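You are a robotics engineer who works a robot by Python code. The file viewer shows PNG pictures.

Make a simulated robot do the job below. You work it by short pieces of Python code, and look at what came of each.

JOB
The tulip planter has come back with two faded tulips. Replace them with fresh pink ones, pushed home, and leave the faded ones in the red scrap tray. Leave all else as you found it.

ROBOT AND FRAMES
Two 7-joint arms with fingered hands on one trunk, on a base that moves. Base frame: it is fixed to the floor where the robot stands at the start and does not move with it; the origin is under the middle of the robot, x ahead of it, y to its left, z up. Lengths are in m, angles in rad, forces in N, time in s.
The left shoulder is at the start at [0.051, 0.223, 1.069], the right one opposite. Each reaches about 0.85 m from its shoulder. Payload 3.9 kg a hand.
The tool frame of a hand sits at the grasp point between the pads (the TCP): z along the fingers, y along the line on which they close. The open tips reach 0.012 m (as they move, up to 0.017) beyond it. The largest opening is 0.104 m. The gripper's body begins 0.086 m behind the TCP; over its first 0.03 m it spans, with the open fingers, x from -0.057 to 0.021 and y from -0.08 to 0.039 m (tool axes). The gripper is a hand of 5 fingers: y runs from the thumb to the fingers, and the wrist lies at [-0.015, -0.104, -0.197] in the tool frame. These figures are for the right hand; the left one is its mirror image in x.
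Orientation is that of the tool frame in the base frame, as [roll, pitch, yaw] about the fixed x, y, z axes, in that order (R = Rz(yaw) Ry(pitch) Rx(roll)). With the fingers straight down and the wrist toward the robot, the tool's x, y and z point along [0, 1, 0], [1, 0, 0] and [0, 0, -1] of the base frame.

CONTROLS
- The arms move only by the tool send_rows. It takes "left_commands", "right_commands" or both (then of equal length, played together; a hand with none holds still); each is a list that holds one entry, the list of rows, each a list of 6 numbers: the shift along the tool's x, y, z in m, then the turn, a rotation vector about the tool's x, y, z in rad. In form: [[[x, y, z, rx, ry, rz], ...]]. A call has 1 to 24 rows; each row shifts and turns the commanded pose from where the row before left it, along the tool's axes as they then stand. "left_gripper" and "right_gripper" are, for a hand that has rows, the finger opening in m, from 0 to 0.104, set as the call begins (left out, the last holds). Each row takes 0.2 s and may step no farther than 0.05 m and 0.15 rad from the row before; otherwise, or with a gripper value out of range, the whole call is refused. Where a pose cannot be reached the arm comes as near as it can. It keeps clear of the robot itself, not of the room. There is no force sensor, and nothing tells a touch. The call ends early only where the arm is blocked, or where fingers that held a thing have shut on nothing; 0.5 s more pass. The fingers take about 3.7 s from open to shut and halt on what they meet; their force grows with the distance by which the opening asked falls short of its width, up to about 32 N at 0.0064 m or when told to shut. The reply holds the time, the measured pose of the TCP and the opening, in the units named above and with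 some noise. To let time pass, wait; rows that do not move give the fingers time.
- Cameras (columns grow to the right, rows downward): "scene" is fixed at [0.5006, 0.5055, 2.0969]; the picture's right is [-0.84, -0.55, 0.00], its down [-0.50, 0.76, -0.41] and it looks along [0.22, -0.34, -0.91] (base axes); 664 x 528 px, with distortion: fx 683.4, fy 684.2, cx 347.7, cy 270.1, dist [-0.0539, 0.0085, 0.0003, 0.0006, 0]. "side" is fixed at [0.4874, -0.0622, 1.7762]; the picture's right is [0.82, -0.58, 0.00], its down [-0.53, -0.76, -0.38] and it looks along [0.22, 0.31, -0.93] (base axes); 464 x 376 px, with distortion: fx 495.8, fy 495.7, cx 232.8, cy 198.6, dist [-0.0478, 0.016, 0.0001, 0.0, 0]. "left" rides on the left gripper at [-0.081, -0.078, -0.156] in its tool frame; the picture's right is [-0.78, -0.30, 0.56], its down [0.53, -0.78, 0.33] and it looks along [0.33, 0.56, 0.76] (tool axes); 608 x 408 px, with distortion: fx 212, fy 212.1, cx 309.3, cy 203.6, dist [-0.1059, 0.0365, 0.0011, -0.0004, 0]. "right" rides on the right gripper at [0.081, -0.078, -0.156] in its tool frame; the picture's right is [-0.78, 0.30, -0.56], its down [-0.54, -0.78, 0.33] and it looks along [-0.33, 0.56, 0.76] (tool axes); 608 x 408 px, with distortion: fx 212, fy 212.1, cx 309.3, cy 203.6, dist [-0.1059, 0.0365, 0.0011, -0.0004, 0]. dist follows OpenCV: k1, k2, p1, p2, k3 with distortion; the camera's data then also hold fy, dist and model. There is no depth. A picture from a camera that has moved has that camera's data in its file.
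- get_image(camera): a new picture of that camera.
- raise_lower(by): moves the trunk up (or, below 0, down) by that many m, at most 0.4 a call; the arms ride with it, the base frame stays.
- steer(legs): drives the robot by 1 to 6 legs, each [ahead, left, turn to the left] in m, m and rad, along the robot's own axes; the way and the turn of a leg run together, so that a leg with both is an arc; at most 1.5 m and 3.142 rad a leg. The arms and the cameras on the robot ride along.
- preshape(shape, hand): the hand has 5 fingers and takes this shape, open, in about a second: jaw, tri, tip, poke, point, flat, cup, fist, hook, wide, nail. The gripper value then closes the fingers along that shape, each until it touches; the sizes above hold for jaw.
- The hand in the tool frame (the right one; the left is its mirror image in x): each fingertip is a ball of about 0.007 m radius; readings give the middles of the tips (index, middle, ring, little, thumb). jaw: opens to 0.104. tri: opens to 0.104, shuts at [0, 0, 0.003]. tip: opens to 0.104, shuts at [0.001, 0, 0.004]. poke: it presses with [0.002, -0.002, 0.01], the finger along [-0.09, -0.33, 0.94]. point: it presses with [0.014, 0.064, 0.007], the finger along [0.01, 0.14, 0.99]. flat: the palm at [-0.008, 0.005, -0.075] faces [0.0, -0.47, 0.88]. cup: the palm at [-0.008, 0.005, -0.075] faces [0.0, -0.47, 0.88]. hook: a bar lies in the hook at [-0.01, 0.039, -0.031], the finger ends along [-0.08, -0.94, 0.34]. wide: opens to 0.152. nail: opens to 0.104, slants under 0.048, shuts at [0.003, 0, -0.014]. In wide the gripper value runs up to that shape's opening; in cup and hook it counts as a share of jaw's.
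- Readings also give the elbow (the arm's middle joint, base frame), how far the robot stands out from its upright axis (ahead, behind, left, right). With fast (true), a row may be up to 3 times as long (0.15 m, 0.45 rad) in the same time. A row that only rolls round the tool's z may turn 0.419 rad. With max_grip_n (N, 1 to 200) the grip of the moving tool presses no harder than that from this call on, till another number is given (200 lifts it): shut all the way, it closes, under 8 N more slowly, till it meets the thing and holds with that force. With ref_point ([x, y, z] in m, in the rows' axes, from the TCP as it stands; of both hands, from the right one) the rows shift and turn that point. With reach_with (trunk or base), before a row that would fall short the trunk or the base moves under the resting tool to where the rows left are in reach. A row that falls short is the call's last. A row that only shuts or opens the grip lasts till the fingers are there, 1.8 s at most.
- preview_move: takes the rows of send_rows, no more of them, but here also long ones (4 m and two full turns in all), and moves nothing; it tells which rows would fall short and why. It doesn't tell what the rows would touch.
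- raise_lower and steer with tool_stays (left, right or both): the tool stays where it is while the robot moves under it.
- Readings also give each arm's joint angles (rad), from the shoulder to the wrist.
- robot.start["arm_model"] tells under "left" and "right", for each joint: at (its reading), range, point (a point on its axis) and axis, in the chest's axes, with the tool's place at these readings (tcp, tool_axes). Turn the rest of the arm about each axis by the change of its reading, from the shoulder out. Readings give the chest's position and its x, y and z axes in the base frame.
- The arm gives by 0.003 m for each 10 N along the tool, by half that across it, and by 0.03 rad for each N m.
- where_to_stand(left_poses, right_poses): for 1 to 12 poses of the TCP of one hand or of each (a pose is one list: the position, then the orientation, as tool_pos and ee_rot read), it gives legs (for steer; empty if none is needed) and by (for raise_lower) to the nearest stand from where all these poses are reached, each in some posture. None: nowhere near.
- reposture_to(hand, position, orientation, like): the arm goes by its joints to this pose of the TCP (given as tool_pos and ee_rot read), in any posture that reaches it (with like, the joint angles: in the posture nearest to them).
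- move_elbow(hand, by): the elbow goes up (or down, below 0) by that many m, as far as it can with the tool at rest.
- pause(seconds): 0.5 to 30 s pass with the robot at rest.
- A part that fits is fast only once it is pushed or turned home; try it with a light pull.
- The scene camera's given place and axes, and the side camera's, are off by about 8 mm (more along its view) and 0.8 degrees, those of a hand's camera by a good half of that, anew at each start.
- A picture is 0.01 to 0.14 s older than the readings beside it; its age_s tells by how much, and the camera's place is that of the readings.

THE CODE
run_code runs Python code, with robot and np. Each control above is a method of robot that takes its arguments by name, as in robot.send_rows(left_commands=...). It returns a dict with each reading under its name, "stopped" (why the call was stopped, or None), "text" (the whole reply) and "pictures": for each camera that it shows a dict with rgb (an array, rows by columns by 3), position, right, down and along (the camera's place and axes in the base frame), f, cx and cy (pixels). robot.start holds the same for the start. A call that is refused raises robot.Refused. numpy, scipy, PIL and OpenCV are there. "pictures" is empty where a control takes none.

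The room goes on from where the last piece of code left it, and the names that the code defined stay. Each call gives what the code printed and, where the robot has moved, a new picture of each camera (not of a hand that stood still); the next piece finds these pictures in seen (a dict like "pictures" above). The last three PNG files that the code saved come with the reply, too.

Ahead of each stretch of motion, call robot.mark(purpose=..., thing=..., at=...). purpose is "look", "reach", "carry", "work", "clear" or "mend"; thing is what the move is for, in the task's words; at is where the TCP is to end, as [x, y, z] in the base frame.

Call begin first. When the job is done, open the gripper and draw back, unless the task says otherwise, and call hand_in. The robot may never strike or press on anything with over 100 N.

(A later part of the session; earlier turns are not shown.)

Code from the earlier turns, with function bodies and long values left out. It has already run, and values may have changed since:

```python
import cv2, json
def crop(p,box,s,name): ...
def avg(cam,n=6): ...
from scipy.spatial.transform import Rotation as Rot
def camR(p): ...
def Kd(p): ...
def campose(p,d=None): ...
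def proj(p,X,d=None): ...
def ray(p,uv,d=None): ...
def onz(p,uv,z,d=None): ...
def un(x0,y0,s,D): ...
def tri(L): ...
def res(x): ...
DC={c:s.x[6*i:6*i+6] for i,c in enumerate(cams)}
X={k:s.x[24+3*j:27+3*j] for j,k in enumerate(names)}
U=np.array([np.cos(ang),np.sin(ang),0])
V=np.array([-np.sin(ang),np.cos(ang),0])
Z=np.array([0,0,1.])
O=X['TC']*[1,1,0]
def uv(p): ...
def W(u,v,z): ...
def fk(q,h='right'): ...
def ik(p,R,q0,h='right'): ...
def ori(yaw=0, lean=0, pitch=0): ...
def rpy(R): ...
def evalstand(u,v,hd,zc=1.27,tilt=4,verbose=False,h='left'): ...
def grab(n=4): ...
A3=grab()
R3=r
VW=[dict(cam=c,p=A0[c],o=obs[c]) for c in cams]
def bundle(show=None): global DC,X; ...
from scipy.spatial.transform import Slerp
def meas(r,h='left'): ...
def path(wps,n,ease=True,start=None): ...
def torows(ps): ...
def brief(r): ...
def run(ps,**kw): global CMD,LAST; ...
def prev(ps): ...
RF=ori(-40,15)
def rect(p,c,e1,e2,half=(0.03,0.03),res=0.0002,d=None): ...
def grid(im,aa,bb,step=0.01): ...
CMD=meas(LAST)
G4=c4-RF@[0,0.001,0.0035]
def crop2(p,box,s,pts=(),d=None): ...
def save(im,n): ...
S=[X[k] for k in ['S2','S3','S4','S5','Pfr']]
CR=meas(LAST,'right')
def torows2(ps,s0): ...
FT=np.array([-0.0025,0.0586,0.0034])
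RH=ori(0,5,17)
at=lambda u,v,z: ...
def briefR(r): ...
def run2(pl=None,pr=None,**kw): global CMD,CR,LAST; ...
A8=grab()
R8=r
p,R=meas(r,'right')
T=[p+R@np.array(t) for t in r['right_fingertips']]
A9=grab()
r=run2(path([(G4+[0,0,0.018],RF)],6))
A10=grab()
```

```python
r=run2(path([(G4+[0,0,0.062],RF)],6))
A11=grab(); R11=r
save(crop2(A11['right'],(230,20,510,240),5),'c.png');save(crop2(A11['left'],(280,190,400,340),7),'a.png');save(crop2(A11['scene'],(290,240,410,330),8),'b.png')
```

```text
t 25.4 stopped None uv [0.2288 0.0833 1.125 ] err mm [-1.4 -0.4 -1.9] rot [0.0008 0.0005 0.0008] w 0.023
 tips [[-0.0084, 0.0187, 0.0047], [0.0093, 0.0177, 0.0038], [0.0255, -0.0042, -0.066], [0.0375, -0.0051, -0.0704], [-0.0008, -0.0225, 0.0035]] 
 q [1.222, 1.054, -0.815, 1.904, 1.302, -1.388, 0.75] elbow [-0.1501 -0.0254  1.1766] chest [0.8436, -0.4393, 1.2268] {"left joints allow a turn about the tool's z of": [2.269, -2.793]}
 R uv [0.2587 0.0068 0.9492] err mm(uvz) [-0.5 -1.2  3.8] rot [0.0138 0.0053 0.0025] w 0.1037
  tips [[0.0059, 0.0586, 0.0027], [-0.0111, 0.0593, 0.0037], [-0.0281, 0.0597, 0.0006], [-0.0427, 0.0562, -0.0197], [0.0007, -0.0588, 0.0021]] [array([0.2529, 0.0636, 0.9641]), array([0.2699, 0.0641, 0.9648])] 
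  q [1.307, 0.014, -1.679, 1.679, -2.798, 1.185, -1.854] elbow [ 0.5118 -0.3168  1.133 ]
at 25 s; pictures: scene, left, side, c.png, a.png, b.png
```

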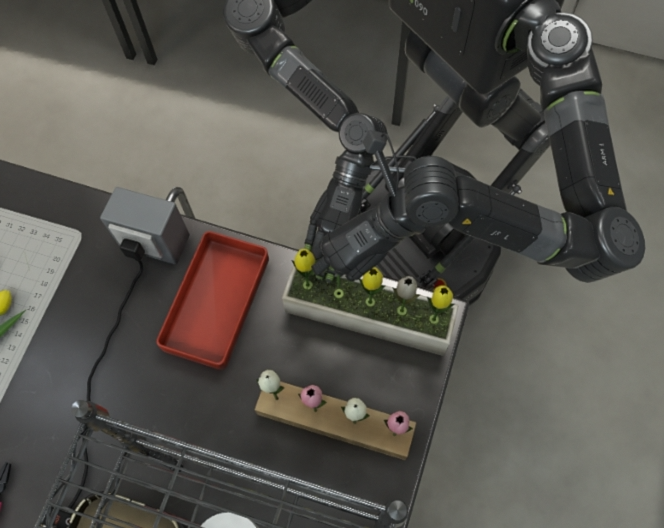

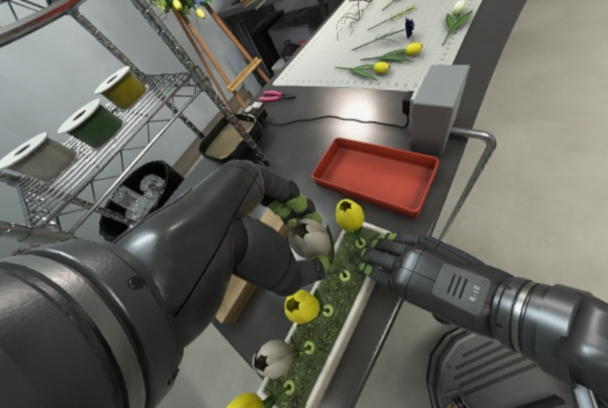

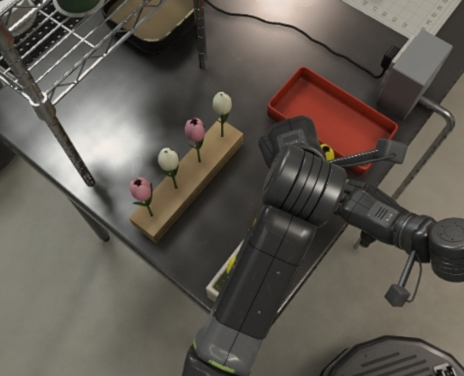

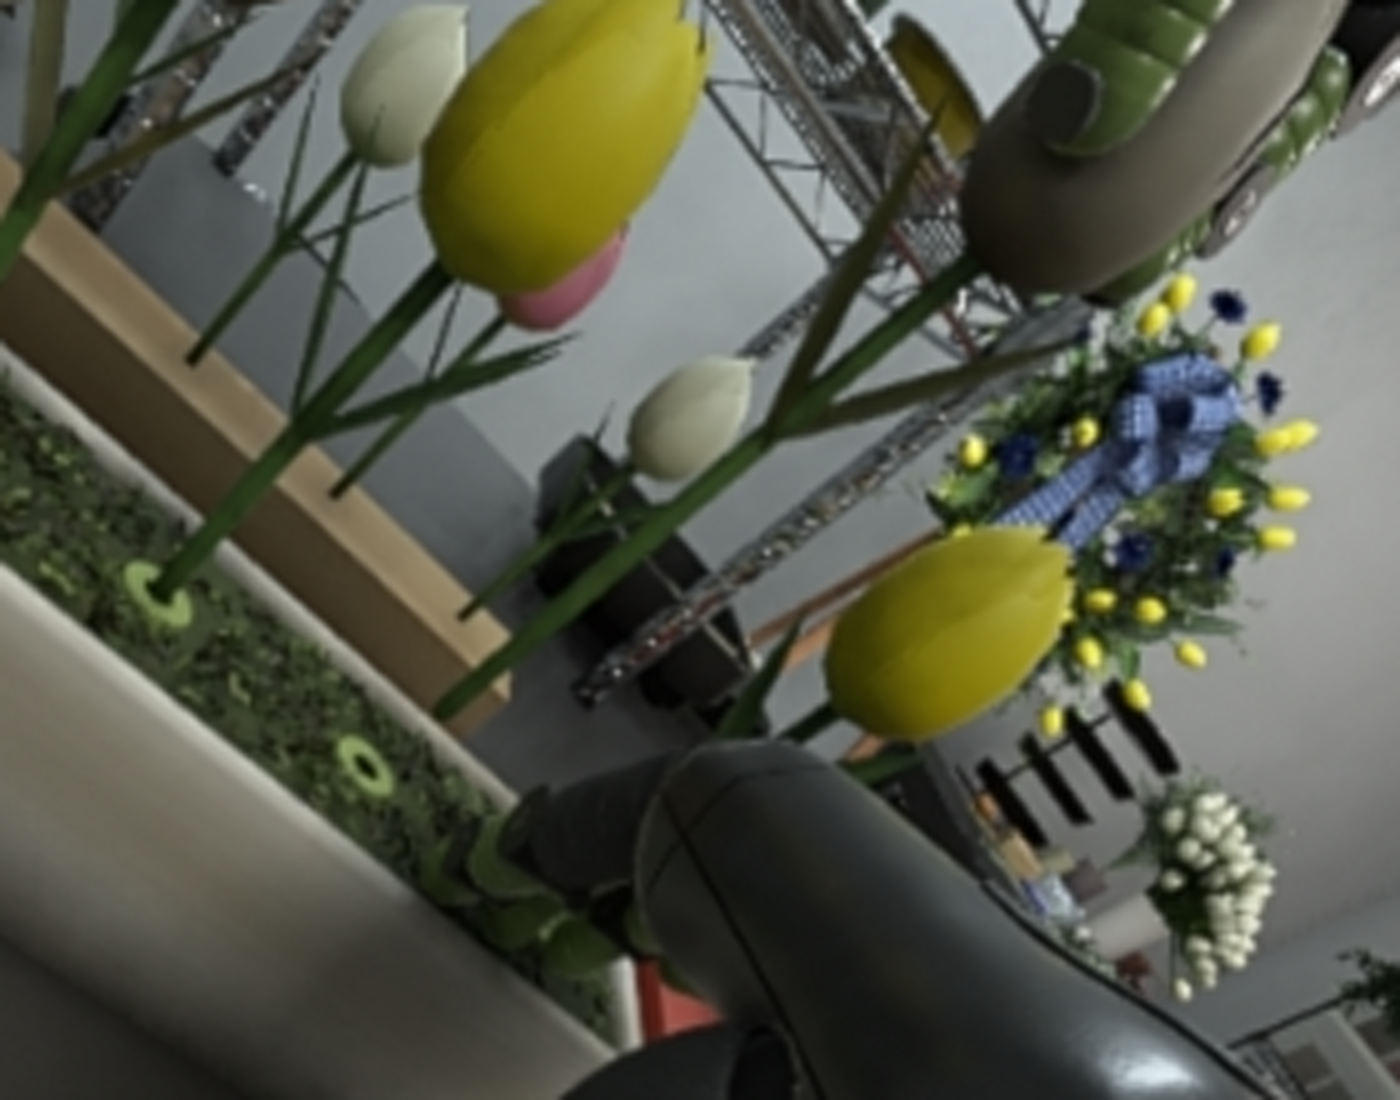

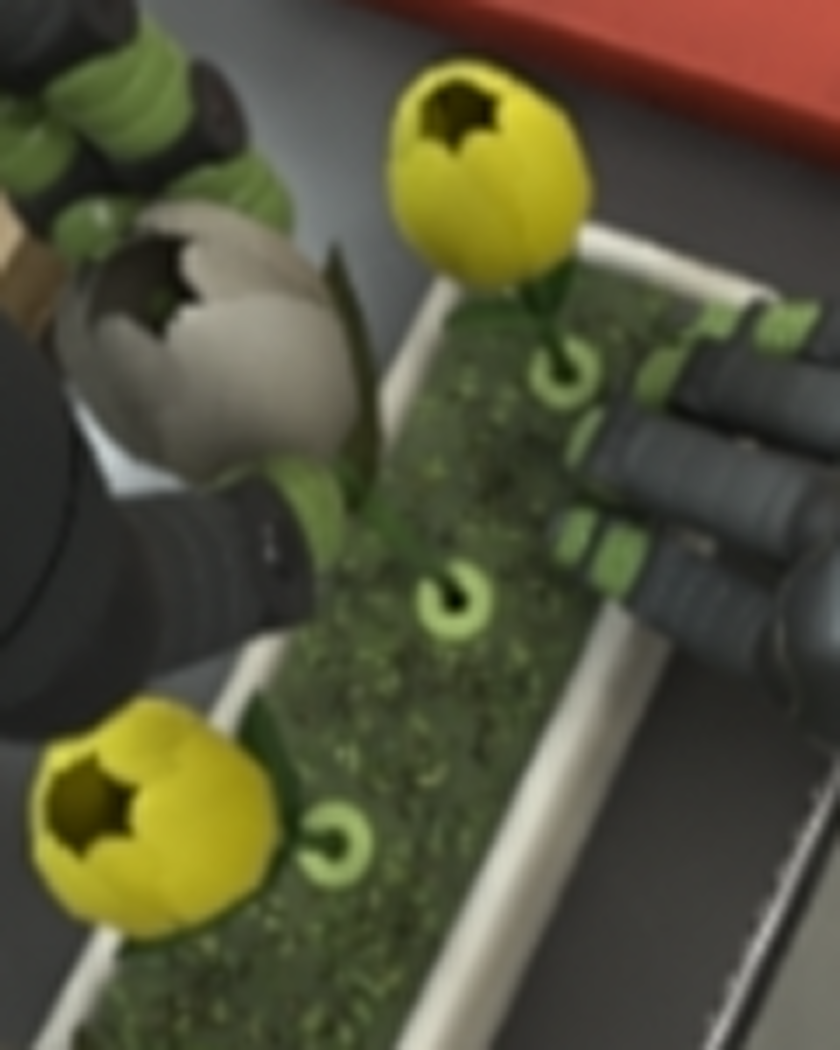

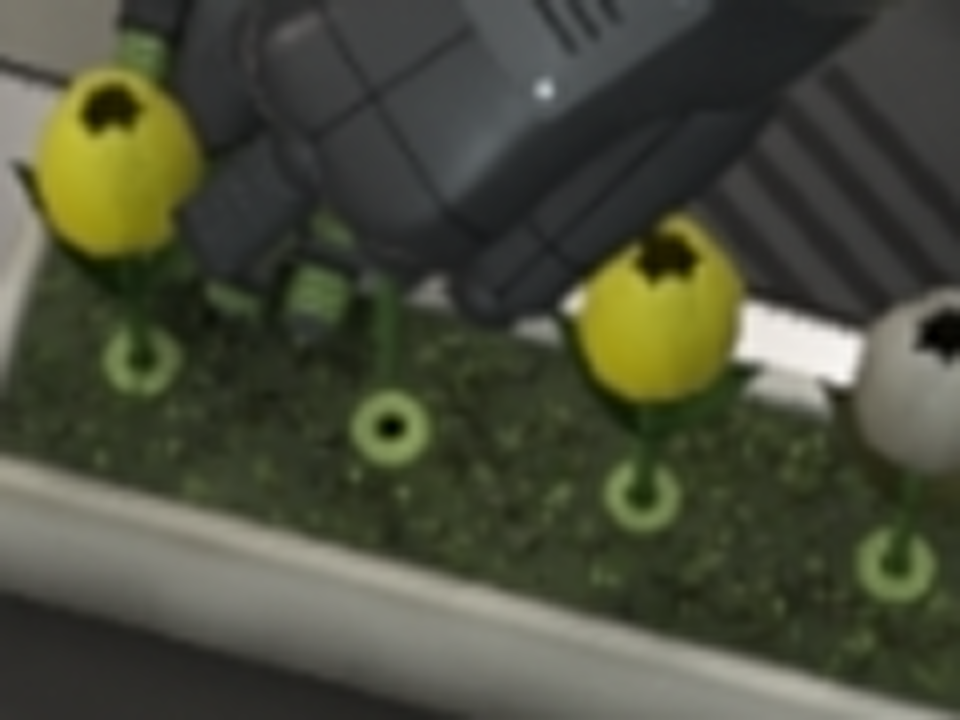

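```python
VW.append(dict(cam='right',p=A11['right'],o=un(230,20,5,dict(S3b=(158,595),S4b=(366,765),K2=(192,360),K3=(335,493),K4=(463,615),KH2=(404,87),KH4=(690,418),H5b=(948,634),E4=(440,712)))))
VW.append(dict(cam='left',p=A11['left'],o=un(280,190,7,dict(S3b=(333,844),S4b=(454,600),S5b=(565,372),H5b=(490,176),H3b=(155,817)))))
VW.append(dict(cam='scene',p=A11['scene'],o=un(290,240,8,dict(S3b=(643,495),S4b=(391,428),S5b=(142,359),H5b=(120,163)))))
# fingertips as known points
KNOWN=[]
p,R=meas(R8,'right'); t=np.array(R8['right_fingertips'])
o=un(150,40,5,dict(a=(851,773),b=(911,822),c=(977,848)))
for k,i in zip('abc',(0,1,2)): KNOWN.append(('right',A8['right'],p+R@t[i],o[k]))
bundle(['S3b','S4b','S5b','S4','K1','K3','KH1','KH3','KT1','KT3','Rnr','Rfr','Rnl','Rfl','TC','Pnrb','Pfrb'])
for c,pp,Q,px in KNOWN: print(proj(pp,Q,DC[c])-px)
v=VW[-3]; c,d=ray(v['p'],v['o']['E4'],v['d']); E=tri([(c,d),(X['S4b'],Z)]); print('tip',uv(E),E-X['S4b'])
p,R=meas(R11); TIP=R.T@(E-p); print('tip in tool',TIP,np.linalg.norm(TIP))
# tray floor from its inner corners
v=VW[6]
for n,px in un(0,40,4,dict(fl=(383,280),fr=(680,328),nr=(680,735),nl=(322,738))).items(): print(n,uv(onz(v['p'],px,0.924,v['d'])))
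v=VW[7]
for n,px in un(250,120,4,dict(fl=(241,225),fr=(338,68),nr=(753,152),nl=(665,378))).items(): print(n,uv(onz(v['p'],px,0.924,v['d'])))
```

```text
scene rms 0.3 [0. 0. 0. 0. 0. 0.] [('Pnl', [0.5, 1.2])]
side rms 0.31 [ 0.  0. -0.  0.  0. -0.] [('Rnl', [-1.7, 0.4])]
left rms 0.2 [ 0.0002  0.0001 -0.     -0.0001  0.0011  0.0002] []
right rms 0.18 [-0.     -0.0002 -0.0001  0.0014 -0.0003  0.0002] []
left rms 0.23 [-0.     -0.0001 -0.0001  0.0005 -0.0001 -0.0002] []
left rms 0.19 [-0.0001 -0.0001  0.      0.0003 -0.0021 -0.0003] []
right rms 0.27 [ 0.      0.0001  0.     -0.0003  0.     -0.0005] []
left rms 0.16 [-0.      0.0001 -0.     -0.0005  0.0001 -0.0003] []
left rms 0.14 [-0.     -0.0002  0.0002  0.0014  0.0002  0.0007] []
right rms 0.18 [ 0.      0.0001  0.     -0.0006  0.0002  0.0002] []
left rms 0.09 [ 0.      0.0003 -0.0001 -0.0016  0.0001 -0.    ] []
scene rms 0.33 [-0. -0.  0. -0. -0.  0.] []
{'scene': array([-0.0017, -0.013 ,  0.0106, -0.0123,  0.0009, -0.0063]), 'side': array([ 0.0033,  0.0054, -0.0058,  0.0086,  0.0063,  0.005 ]), 'left': array([-0.0018,  0.003 ,  0.0001,  0.0077,  0.0097,  0.0015]), 'right': array([ 0.0018, -0.0031, -0.0067, -0.0009, -0.0033, -0.002 ])}
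K1 [0.5548 0.2779 0.9244] [0.0675 0.2884 0.9244] [0.0008 0.0008 0.0028]
K3 [0.6886 0.3184 0.9263] [0.2073 0.2884 0.9263] [0.0008 0.0008 0.0023]
KH1 [0.5549 0.2805 1.0402] [0.0683 0.2909 1.0402] [0.0008 0.0008 0.0026]
KH3 [0.6891 0.3212 1.0413] [0.2085 0.2909 1.0413] [0.0008 0.0007 0.0024]
KT1 [0.5547 0.2808 1.0654] [0.0682 0.2912 1.0654] [0.0009 0.0008 0.0029]
KT3 [0.6892 0.3212 1.0674] [0.2087 0.2908 1.0674] [0.0008 0.0007 0.0026]
Pfrb [0.8709 0.1189 0.8938] [0.3237 0.0445 0.8938] [0.0019 0.0015 0.0054]
Pnrb [0.5813 0.0329 0.8874] [0.0216 0.0463 0.8874] [0.002  0.0022 0.0086]
Rfl [0.9918 0.3795 0.9262] [0.5151 0.2586 0.9262] [0.0023 0.0015 0.0046]
Rfr [1.0551 0.1533 0.9282] [0.51   0.0238 0.9282] [0.0029 0.0016 0.0051]
Rnl [0.87   0.3471 0.9256] [0.3892 0.2631 0.9256] [0.0029 0.0019 0.0056]
Rnr [0.9343 0.1179 0.9242] [0.3841 0.0251 0.9242] [0.0027 0.0017 0.0054]
S3b [0.7132 0.1112 0.9589] [0.1706 0.083  0.9589] [0.0007 0.0006 0.0021]
S4 [0.7704 0.1282 0.9588] [0.2302 0.0826 0.9588] [0.0007 0.0005 0.0022]
S4b [0.7682 0.1287 0.9591] [0.2283 0.0837 0.9591] [0.0006 0.0006 0.0022]
S5b [0.8235 0.1459 0.9596] [0.2863 0.0841 0.9596] [0.0007 0.0006 0.0024]
TC [ 0.5722 -0.0159  0.8846] [-0.0012  0.0023  0.8846] [0.0012 0.001  0.0033]
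[-0.174   1.1201]
[-1.2175  0.7895]
[-0.9681  1.635 ]
tip [0.2292 0.0834 0.9811] [ 0.0009 -0.      0.022 ]
tip in tool [0.0369 0.0002 0.1391] 0.14389524144020763
fl [0.3886 0.2621 0.924 ]
fr [0.5165 0.2624 0.924 ]
nr [0.5132 0.0176 0.924 ]
nl [0.383  0.0256 0.924 ]
fl [0.3944 0.263  0.924 ]
fr [0.5201 0.2637 0.924 ]
nr [0.5188 0.0221 0.924 ]
nl [0.385  0.0224 0.924 ]
at 25 s; pictures: none, as the robot has not moved
```

```python
def handS(h,op):
    # spheres in tool frame (left hand; right mirrored); op = tip-centre half gap
    k=op-0.02
    S=[(-.009,op,.004,.008),(.009,op,.004,.008),(-.012,.036+.6*k,-.006,.008),(.009,.04+.6*k,-.006,.008),(-.013,.047+.35*k,-.028,.009),(.009,.054+.3*k,-.028,.009),
       (-.01,.03,-.062,.013),(.012,.032,-.065,.013),(.03,.026,-.065,.013),(.046,.015,-.068,.012),(.028,.012,-.026,.01),(.043,.008,-.036,.009),
       (0,-op-.002,.003,.009),(0,-.034-.5*k,-.022,.011),(-.002,-.04-.3*k,-.05,.015),(-.002,-.04,-.08,.02),(0,-.005,-.09,.023),(.035,-.01,-.09,.023),(0.0,-.04,-.115,.023),(.033,-.04,-.11,.024),
       (.015,-.06,-.14,.04),(.015,-.104,-.197,.06),(-.081,-.078,-.156,.012),(-.087,-.088,-.17,.024),(-.045,-.08,-.165,.012)]
    S=np.array(S)
    if h=='right':
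        S[10]=(.028,.062,-.005,.011);S[11]=(.043,.056,-.02,.009); S[:,0]*=-1
    return S
Ruv=np.array([U,V,Z])
def spheres(h,pose,op,elbow=None,tip=None):
    S=handS(h,op)
    if tip is not None:
        a=tip/np.linalg.norm(tip)
        S=np.vstack([S,[np.r_[a*s,.017] for s in(-.01,.008)],[np.r_[tip*s,.003] for s in np.linspace(.2,1,9)]])
    P=pose[0]+S[:,:3]@pose[1].T; r=S[:,3]
    if elbow is not None:
        w=P[21]; P=np.vstack([P,[w+(elbow-w)*s for s in(.25,.5,.75,1)]]); r=np.r_[r,.05,.052,.055,.07]
    return (P-O)@Ruv.T,r
def dbox(P,lo,hi):
    d=np.maximum(np.array(lo)-P,P-np.array(hi)); return np.linalg.norm(np.maximum(d,0),axis=1)+np.minimum(d.max(1),0)
def dtul(P,u,v,z0,zh):
    return np.minimum(dbox(P,(u,v,zh-.012),(u,v,zh+.012))-.018,dbox(P,(u,v,z0),(u,v,zh))-.003)
TUL={f'H{i+1}':(.0545+.058*i,.083,.958,1.067) for i in range(5)}; TUL.update({f'K{i+1}':(.068+.07*i,.29,.925,1.041) for i in range(4)})
BOX=dict(planter=((.02,.045,.888),(.325,.121,.963)),table=((0,0,.86),(2,.8,.888)),block=((.037,.255,.888),(.31,.32,.927)),box=((.552,.022,.888),(.672,.095,1.018)),cond=((.595,-.075,0),(.625,.03,.94)),rack=((.03,.43,.888),(.42,.8,1.38)),
 w1=((.385,.022,.888),(.393,.262,.926)),w2=((.508,.022,.888),(.517,.262,.926)),w3=((.385,.022,.888),(.517,.029,.926)),w4=((.385,.256,.888),(.517,.263,.926)),floor=((.385,.022,.888),(.517,.263,.893)))
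def clear(P,r,skip=()):
    o={k:dbox(P,*b)-r for k,b in BOX.items() if k not in skip}; o.update({k:dtul(P,*t)-r for k,t in TUL.items() if k not in skip})
    return sorted([(int(1000*d.min()),k,int(d.argmin())) for k,d in o.items()])[:3]
def elbows(h,ps):
    Rc=np.array(LAST['chest axes']).T; c=np.array(LAST['chest position']); q=np.array(LAST[h+'_joint angles']); E=[]
    for p,R in ps:
        q,e,m=ik(Rc.T@(p-c),Rc.T@R,q,h); E.append(c+Rc@fk(q,h)[2][3])
    return E
def check(pl,pr,op=.02,tip=None,skip=()):
    pr=pr or [CR]; n=max(len(pl),len(pr)); pl=pl+[pl[-1]]*(n-len(pl)); pr=pr+[pr[-1]]*(n-len(pr))
    El,Er=elbows('left',pl),elbows('right',pr)
    for i in range(n):
        P,r=spheres('left',pl[i],op,El[i],tip); Q,s=spheres('right',pr[i],.059,Er[i])
        D=np.linalg.norm(P[:,None]-Q[None],axis=2)-r[:,None]-s[None]
        print(i,'L',clear(P,r,skip),'R',clear(Q,s,skip)[:2],'LR',int(1000*D.min()),[int(x) for x in np.unravel_index(D.argmin(),D.shape)])
AX=RF.T@-Z
def lay(slope,roll,head=0):
    R=ori(-90+head,-(75-slope)); return Rot.from_rotvec(R@AX*np.radians(-roll)).as_matrix()@R
RL=lay(13,15,-3); print(RL@AX@Ruv.T,RL[:,1]@Ruv.T)
CMD=meas(LAST)
sl=Slerp([0,1],Rot.from_matrix([RF,RL])); SL=lambda t:sl(t).as_matrix()
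L1=W(.468,.095,.934)
pl=path([(W(.24,.135,1.145),SL(.06)),(W(.33,.165,1.15),SL(.3)),(W(.435,.135,1.08),SL(.68)),(W(.466,.10,1.0),SL(.95)),(L1+[0,0,.025],RL)],22)
RP=ori(-20,0,10)
pr=path([at(.264,.055,.995),at(.33,-.005,1.04),(W(.58,-.14,1.07),RP)],14,start=CR)
check(pl,pr,tip=TIP,skip=('H4',)); print(clear(*spheres('left',(L1,RL),.028,None,TIP)))
prev(pl); print(robot.preview_move(left_commands=[torows2(pl,CMD)],right_commands=[torows2(pr+[pr[-1]]*8,CR)])['text'])
```

```text
[ 0.051  0.973 -0.225] [0.9676 0.0076 0.2522]
0 L [(19, 'planter', 35), (36, 'H5', 26), (38, 'H3', 26)] R [(0, 'planter', 0), (6, 'H5', 10)] LR 27 [35, 2]
1 L [(27, 'planter', 35), (40, 'H5', 29), (47, 'H3', 12)] R [(13, 'H5', 10), (22, 'planter', 0)] LR 53 [35, 0]
2 L [(41, 'planter', 35), (52, 'H5', 29), (62, 'H3', 12)] R [(24, 'H5', 5), (44, 'planter', 0)] LR 100 [33, 0]
3 L [(60, 'planter', 35), (61, 'H5', 26), (75, 'H3', 12)] R [(52, 'H5', 2), (68, 'planter', 0)] LR 145 [12, 4]
4 L [(65, 'H5', 26), (78, 'planter', 35), (82, 'K4', 35)] R [(72, 'H5', 2), (85, 'planter', 0)] LR 166 [12, 4]
5 L [(65, 'K4', 35), (66, 'H5', 12), (94, 'block', 35)] R [(96, 'H5', 2), (102, 'planter', 0)] LR 180 [12, 4]
6 L [(59, 'K4', 35), (69, 'H5', 12), (93, 'block', 35)] R [(124, 'H5', 2), (127, 'planter', 0)] LR 184 [23, 16]
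7 L [(61, 'K4', 35), (71, 'H5', 12), (95, 'block', 35)] R [(110, 'box', 10), (140, 'w3', 0)] LR 175 [23, 16]
8 L [(68, 'K4', 35), (72, 'H5', 13), (98, 'block', 35)] R [(98, 'box', 10), (149, 'w3', 0)] LR 163 [23, 23]
9 L [(70, 'H5', 13), (78, 'K4', 35), (91, 'w1', 35)] R [(96, 'box', 1), (144, 'cond', 10)] LR 149 [23, 23]
10 L [(71, 'H5', 13), (77, 'H1', 39), (83, 'w1', 35)] R [(97, 'box', 0), (134, 'cond', 1)] LR 142 [23, 23]
11 L [(60, 'H1', 39), (72, 'H5', 14), (76, 'w1', 35)] R [(103, 'box', 0), (129, 'cond', 1)] LR 140 [23, 23]
12 L [(44, 'H1', 39), (66, 'H2', 38), (71, 'w4', 35)] R [(108, 'box', 0), (128, 'cond', 1)] LR 141 [23, 23]
13 L [(30, 'H1', 39), (53, 'H2', 38), (65, 'w4', 35)] R [(110, 'box', 0), (128, 'cond', 0)] LR 146 [23, 23]
14 L [(22, 'H1', 39), (44, 'H2', 38), (58, 'H3', 37)] R [(110, 'box', 0), (128, 'cond', 0)] LR 152 [23, 23]
15 L [(22, 'H1', 39), (43, 'H2', 38), (54, 'w4', 35)] R [(110, 'box', 0), (128, 'cond', 0)] LR 146 [21, 23]
16 L [(32, 'H1', 39), (48, 'w4', 35), (50, 'H2', 39)] R [(110, 'box', 0), (128, 'cond', 0)] LR 141 [21, 23]
17 L [(38, 'box', 4), (41, 'w4', 35), (46, 'H1', 39)] R [(110, 'box', 0), (128, 'cond', 0)] LR 142 [21, 23]
18 L [(31, 'box', 4), (33, 'w4', 35), (45, 'w2', 35)] R [(110, 'box', 0), (128, 'cond', 0)] LR 145 [6, 0]
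19 L [(23, 'w4', 35), (28, 'box', 5), (35, 'w2', 35)] R [(110, 'box', 0), (128, 'cond', 0)] LR 148 [16, 0]
20 L [(18, 'w4', 35), (28, 'box', 5), (30, 'w2', 35)] R [(110, 'box', 0), (128, 'cond', 0)] LR 152 [16, 0]
21 L [(18, 'w4', 35), (25, 'w2', 0), (27, 'box', 5)] R [(110, 'box', 0), (128, 'cond', 0)] LR 155 [16, 0]
[(2, 'w2', 2), (5, 'floor', 35), (10, 'table', 35)]
max step 0.026 0.085
left hand would fall short: row 20, 21, 22 (row 20: the arm would meet the other arm; short by 0.01 m and 0.017 rad; the last pose is in reach with the trunk moved by 0.05 m; with reach_with the robot looks for a place from which the rows are in reach)
left fingertips at the last pose, as now bent (base frame): [[1.014, 0.215, 0.954], [1.008, 0.221, 0.97], [0.992, 0.16, 1.01], [0.987, 0.161, 1.022], [0.974, 0.206, 0.953]]
every row is in reach
left fingertips at the last pose, as now bent (base frame): [[1.014, 0.215, 0.954], [1.008, 0.221, 0.97], [0.992, 0.16, 1.01], [0.987, 0.161, 1.022], [0.974, 0.206, 0.953]]
right fingertips at the last pose, as now bent (base frame): [[1.167, 0.072, 1.079], [1.184, 0.073, 1.078], [1.201, 0.071, 1.082], [1.215, 0.065, 1.1], [1.166, -0.043, 1.059]]
at 25 s; pictures: scene, side
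```

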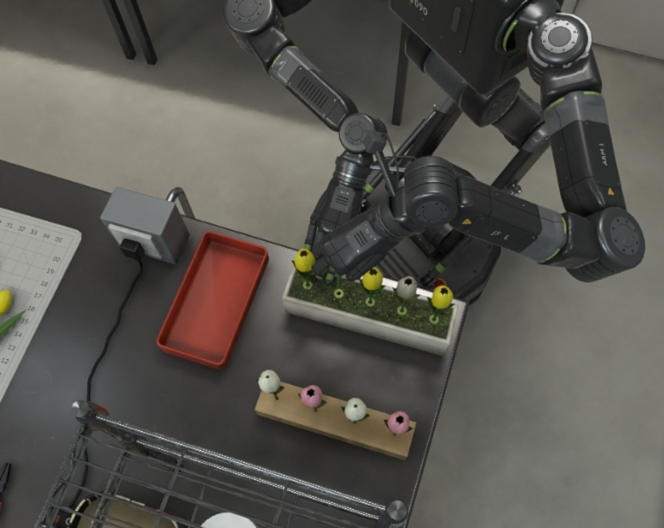

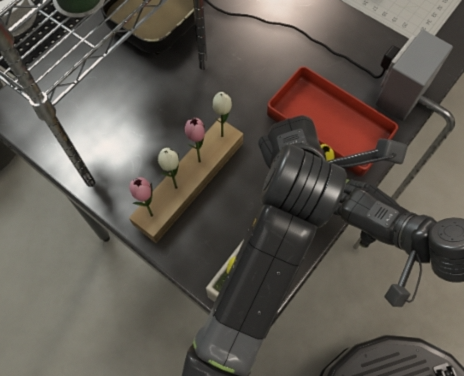

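```python
def worst(pl,skip=()):
    Rc=np.array(LAST['chest axes']).T; c=np.array(LAST['chest position']); sh=c+Rc@[.0375,.2226,.0005]; out=[]
    for p,R in pl:
        w=p+R@[.015,-.104,-.197]; d=np.linalg.norm(w-sh); n=(w-sh)/d; a=(.328**2-.303**2+d*d)/(2*d); h=np.sqrt(max(0,.328**2-a*a))
        e1=np.cross(Z,n); e1/=np.linalg.norm(e1); e2=np.cross(e1,n); b=[]
        for t in np.radians(np.arange(-10,91,10)):
            e=sh+a*n+h*(np.cos(t)*e1+np.sin(t)*e2); P=np.array([w+(e-w)*s for s in np.linspace(0,1,9)])
            b.append(clear((P-O)@Ruv.T,np.r_[.06,[.053]*7,.072],skip)[0]+(int(np.degrees(t)),))
        out.append(min(b))
    return out
print(worst(pl,('H4',)))
L1=W(.464,.093,.934)
pl=path([(W(.236,.108,1.15),SL(.10)),(W(.31,.115,1.165),SL(.38)),(W(.42,.098,1.10),SL(.78)),(W(.46,.093,1.01),SL(.98)),(L1+[0,0,.025],RL)],20)
print(worst(pl,('H4',)))
check(pl,pr,tip=TIP,skip=('H4',))
print(robot.preview_move(left_commands=[torows2(pl,CMD)],right_commands=[torows2(pr+[pr[-1]]*6,CR)])['text'])
```

```text
[(43, 'H1', 6, 70), (39, 'H1', 6, 70), (34, 'H1', 8, 70), (29, 'H1', 8, 70), (25, 'H1', 8, 70), (23, 'H1', 8, 59), (20, 'H1', 8, 59), (21, 'H1', 8, 50), (20, 'H1', 8, 50), (20, 'H1', 8, 50), (20, 'H1', 8, 40), (20, 'H1', 8, 40), (20, 'H1', 8, 29), (19, 'H1', 8, 29), (21, 'H1', 8, 29), (20, 'H1', 8, 20), (20, 'H1', 8, 20), (21, 'H1', 8, 10), (20, 'H1', 8, 10), (21, 'H1', 8, 10), (23, 'H1', 8, 0), (23, 'H1', 8, 0)]
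[(44, 'H1', 6, 70), (42, 'H1', 8, 70), (36, 'H1', 8, 70), (33, 'H1', 8, 70), (30, 'H1', 8, 59), (26, 'H1', 8, 59), (25, 'H1', 8, 50), (22, 'H1', 8, 50), (24, 'H1', 8, 40), (21, 'H1', 8, 40), (23, 'H1', 8, 40), (21, 'H1', 8, 29), (21, 'H1', 8, 29), (21, 'H1', 8, 20), (20, 'H1', 8, 20), (21, 'H1', 8, 10), (19, 'H1', 8, 10), (21, 'H1', 8, 10), (22, 'H1', 8, 0), (22, 'H1', 8, 0)]
0 L [(21, 'planter', 35), (35, 'H5', 29), (39, 'H3', 30)] R [(0, 'planter', 0), (6, 'H5', 10)] LR 26 [35, 2]
1 L [(33, 'planter', 35), (37, 'H5', 29), (44, 'H3', 30)] R [(13, 'H5', 10), (22, 'planter', 0)] LR 49 [35, 0]
2 L [(44, 'H5', 30), (46, 'planter', 35), (55, 'H3', 30)] R [(24, 'H5', 5), (44, 'planter', 0)] LR 91 [31, 4]
3 L [(44, 'H5', 30), (61, 'planter', 35), (72, 'H3', 30)] R [(52, 'H5', 2), (68, 'planter', 0)] LR 125 [26, 4]
4 L [(42, 'H5', 30), (75, 'planter', 35), (89, 'H3', 12)] R [(72, 'H5', 2), (85, 'planter', 0)] LR 138 [26, 4]
5 L [(45, 'H5', 29), (88, 'planter', 35), (91, 'K4', 35)] R [(96, 'H5', 2), (102, 'planter', 0)] LR 145 [23, 21]
6 L [(53, 'H5', 29), (84, 'K4', 35), (100, 'planter', 35)] R [(124, 'H5', 2), (127, 'planter', 0)] LR 131 [23, 23]
7 L [(54, 'H5', 12), (82, 'K4', 35), (107, 'planter', 35)] R [(110, 'box', 10), (140, 'w3', 0)] LR 111 [23, 23]
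8 L [(55, 'H5', 12), (86, 'K4', 35), (113, 'planter', 35)] R [(98, 'box', 10), (149, 'w3', 0)] LR 94 [23, 23]
9 L [(60, 'H5', 12), (95, 'K4', 35), (97, 'H1', 39)] R [(96, 'box', 1), (144, 'cond', 10)] LR 87 [23, 23]
10 L [(62, 'H5', 13), (75, 'H1', 39), (101, 'H2', 38)] R [(97, 'box', 0), (134, 'cond', 1)] LR 93 [23, 23]
11 L [(52, 'H1', 39), (68, 'H5', 13), (80, 'H2', 38)] R [(103, 'box', 0), (129, 'cond', 1)] LR 107 [23, 23]
12 L [(31, 'H1', 39), (61, 'H2', 39), (74, 'H5', 14)] R [(108, 'box', 0), (128, 'cond', 1)] LR 125 [23, 23]
13 L [(22, 'H1', 39), (49, 'H2', 39), (69, 'H3', 38)] R [(110, 'box', 0), (128, 'cond', 0)] LR 130 [21, 23]
14 L [(33, 'H1', 39), (54, 'H2', 39), (67, 'planter', 39)] R [(110, 'box', 0), (128, 'cond', 0)] LR 128 [21, 23]
15 L [(49, 'H1', 39), (51, 'box', 4), (59, 'planter', 39)] R [(110, 'box', 0), (128, 'cond', 0)] LR 135 [21, 23]
16 L [(37, 'box', 4), (47, 'w4', 35), (57, 'w2', 35)] R [(110, 'box', 0), (128, 'cond', 0)] LR 142 [6, 0]
17 L [(30, 'w4', 35), (33, 'box', 5), (41, 'w2', 35)] R [(110, 'box', 0), (128, 'cond', 0)] LR 147 [6, 0]
18 L [(21, 'w4', 35), (32, 'box', 5), (34, 'w2', 35)] R [(110, 'box', 0), (128, 'cond', 0)] LR 153 [7, 0]
19 L [(20, 'w4', 35), (27, 'w2', 2), (30, 'floor', 35)] R [(110, 'box', 0), (128, 'cond', 0)] LR 156 [7, 0]
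every row is in reach
left fingertips at the last pose, as now bent (base frame): [[1.011, 0.212, 0.954], [1.005, 0.218, 0.97], [0.989, 0.157, 1.011], [0.984, 0.157, 1.022], [0.971, 0.202, 0.953]]
right fingertips at the last pose, as now bent (base frame): [[1.167, 0.072, 1.079], [1.184, 0.073, 1.078], [1.201, 0.071, 1.082], [1.215, 0.065, 1.1], [1.166, -0.043, 1.059]]
at 25 s; pictures: scene, side
```

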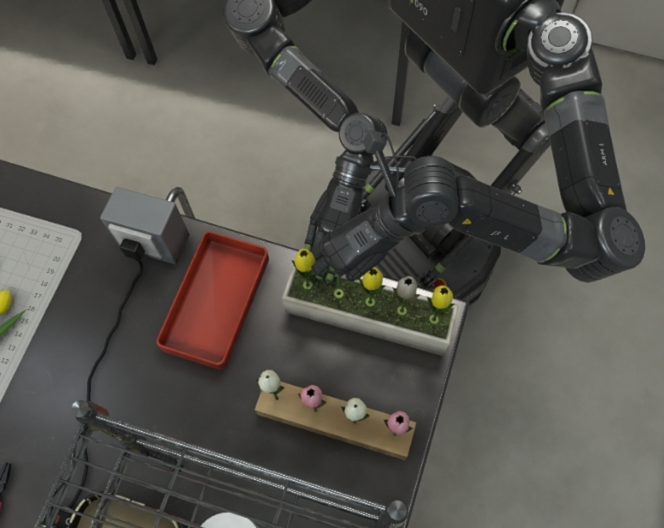

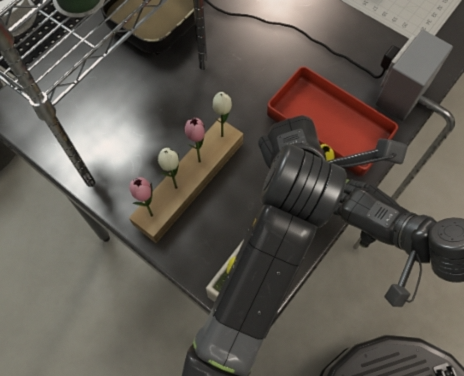

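```python
ims=[]
for A,r,cam in((A3,R3,'scene'),(A11,R11,'scene'),(A3,R3,'side')):
    e=np.array(r['left_elbow']); p=A[cam]; im=cv2.resize(p['rgb'],None,fx=3,fy=3,interpolation=cv2.INTER_CUBIC)
    c=campose(p,DC[cam])[0]; n=(e-c)/np.linalg.norm(e-c); e1=np.cross(n,[1,0,0]); e1/=np.linalg.norm(e1); e2=np.cross(n,e1)
    for rad,col in((.002,(255,0,0)),(.072,(255,0,0)),(.09,(0,255,255))):
        t=np.linspace(0,6.283,80)[:,None]; q=(proj(p,e+rad*(np.cos(t)*e1+np.sin(t)*e2),DC[cam])+.5)*3
        cv2.polylines(im,[q.astype(np.int32)],True,col,1)
    u=((proj(p,e,DC[cam])+.5)*3).astype(int); im=cv2.copyMakeBorder(im,250,250,250,250,0); ims.append(im[u[1]:u[1]+500,u[0]:u[0]+500])
save(np.hstack(ims),'a.png')
Rc=np.array(LAST['chest axes']).T; sh=np.array(LAST['chest position'])+Rc@[.0375,.2226,.0005]; print(uv(sh),np.linalg.norm(sh-LAST['left_elbow']))
```

```text
[-0.0239 -0.3217  1.2264] 0.325886054194131
at 25 s; pictures: a.png
```

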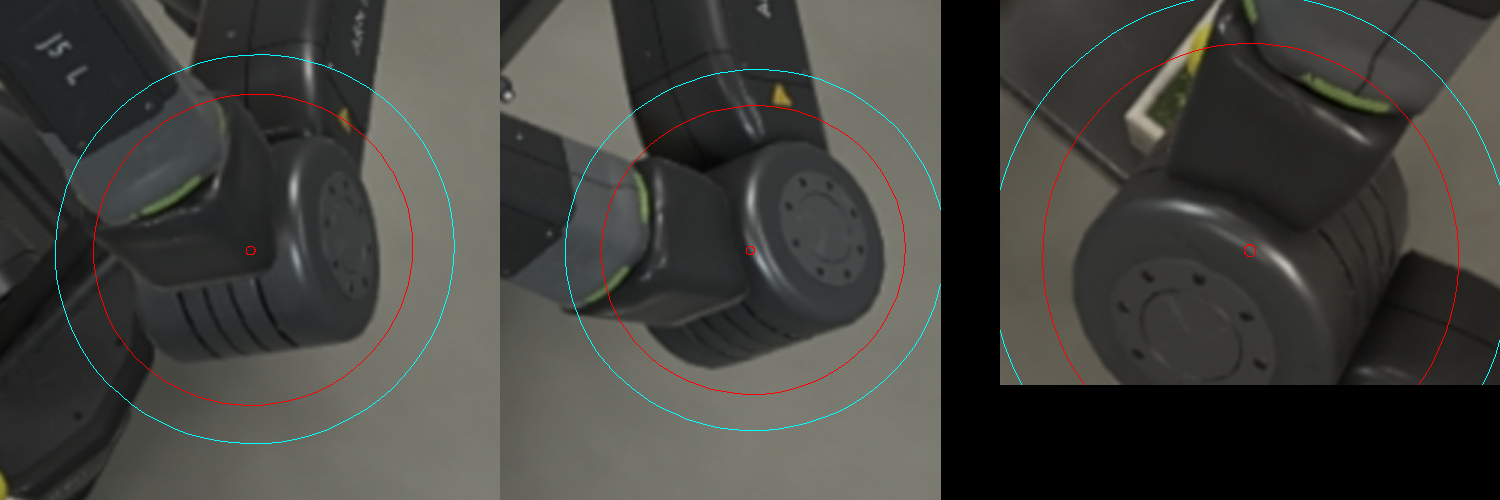

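```python
robot.mark(purpose='carry',thing='faded tulip',at=L1.tolist())
r=run2(pl,pr)
A12=grab(); R12=r
p,R=meas(r); T=[p+R@np.array(t) for t in r['left_fingertips']]+[p+R@TIP]
print(uv(T[-1]))
save(crop2(A12['right'],(0,60,300,330),4,T,DC['right']),'c.png');save(crop2(A12['left'],(200,90,520,360),4,T,DC['left']),'a.png');save(crop2(A12['scene'],(130,170,330,380),5,T,DC['scene']),'b.png')
```

```text
t 30.5 stopped None uv [0.4657 0.0934 0.9616] err mm [1.5 0.9 2.6] rot [-0.0049 -0.0015 -0.0008] w 0.0227
 tips [[-0.0093, 0.0175, 0.0058], [0.0093, 0.0177, 0.0038], [0.0255, -0.0042, -0.066], [0.0375, -0.0051, -0.0704], [-0.0012, -0.0227, 0.0029]] 
 q [1.1, 0.433, -1.496, 1.574, -0.257, -0.998, 0.527] elbow [ 0.0413 -0.0347  1.0882] chest [0.8473, -0.44, 1.2272] {"left joints allow a turn about the tool's z of": [2.793, -2.094], "right joints allow a turn about the tool's z of": [5.585, -0.524]}
 R uv [ 0.5788 -0.1418  1.0718] err mm(uvz) [-1.2 -1.8  1.8] rot [-0.0018  0.0031  0.0026] w 0.1025
  tips [[0.0064, 0.0571, 0.0031], [-0.0111, 0.0593, 0.0037], [-0.0281, 0.0597, 0.0006], [-0.0427, 0.0562, -0.0197], [-0.0001, -0.06, 0.0019]] [array([ 0.5921, -0.0862,  1.0786]), array([ 0.6093, -0.09  ,  1.0783])] 
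  q [1.529, 0.918, -1.431, 2.03, -2.196, 1.138, -2.19] elbow [ 0.6683 -0.5513  1.2142]
[0.4734 0.2332 0.9282]
at 31 s; pictures: scene, right, left, side, c.png, a.png, b.png
```

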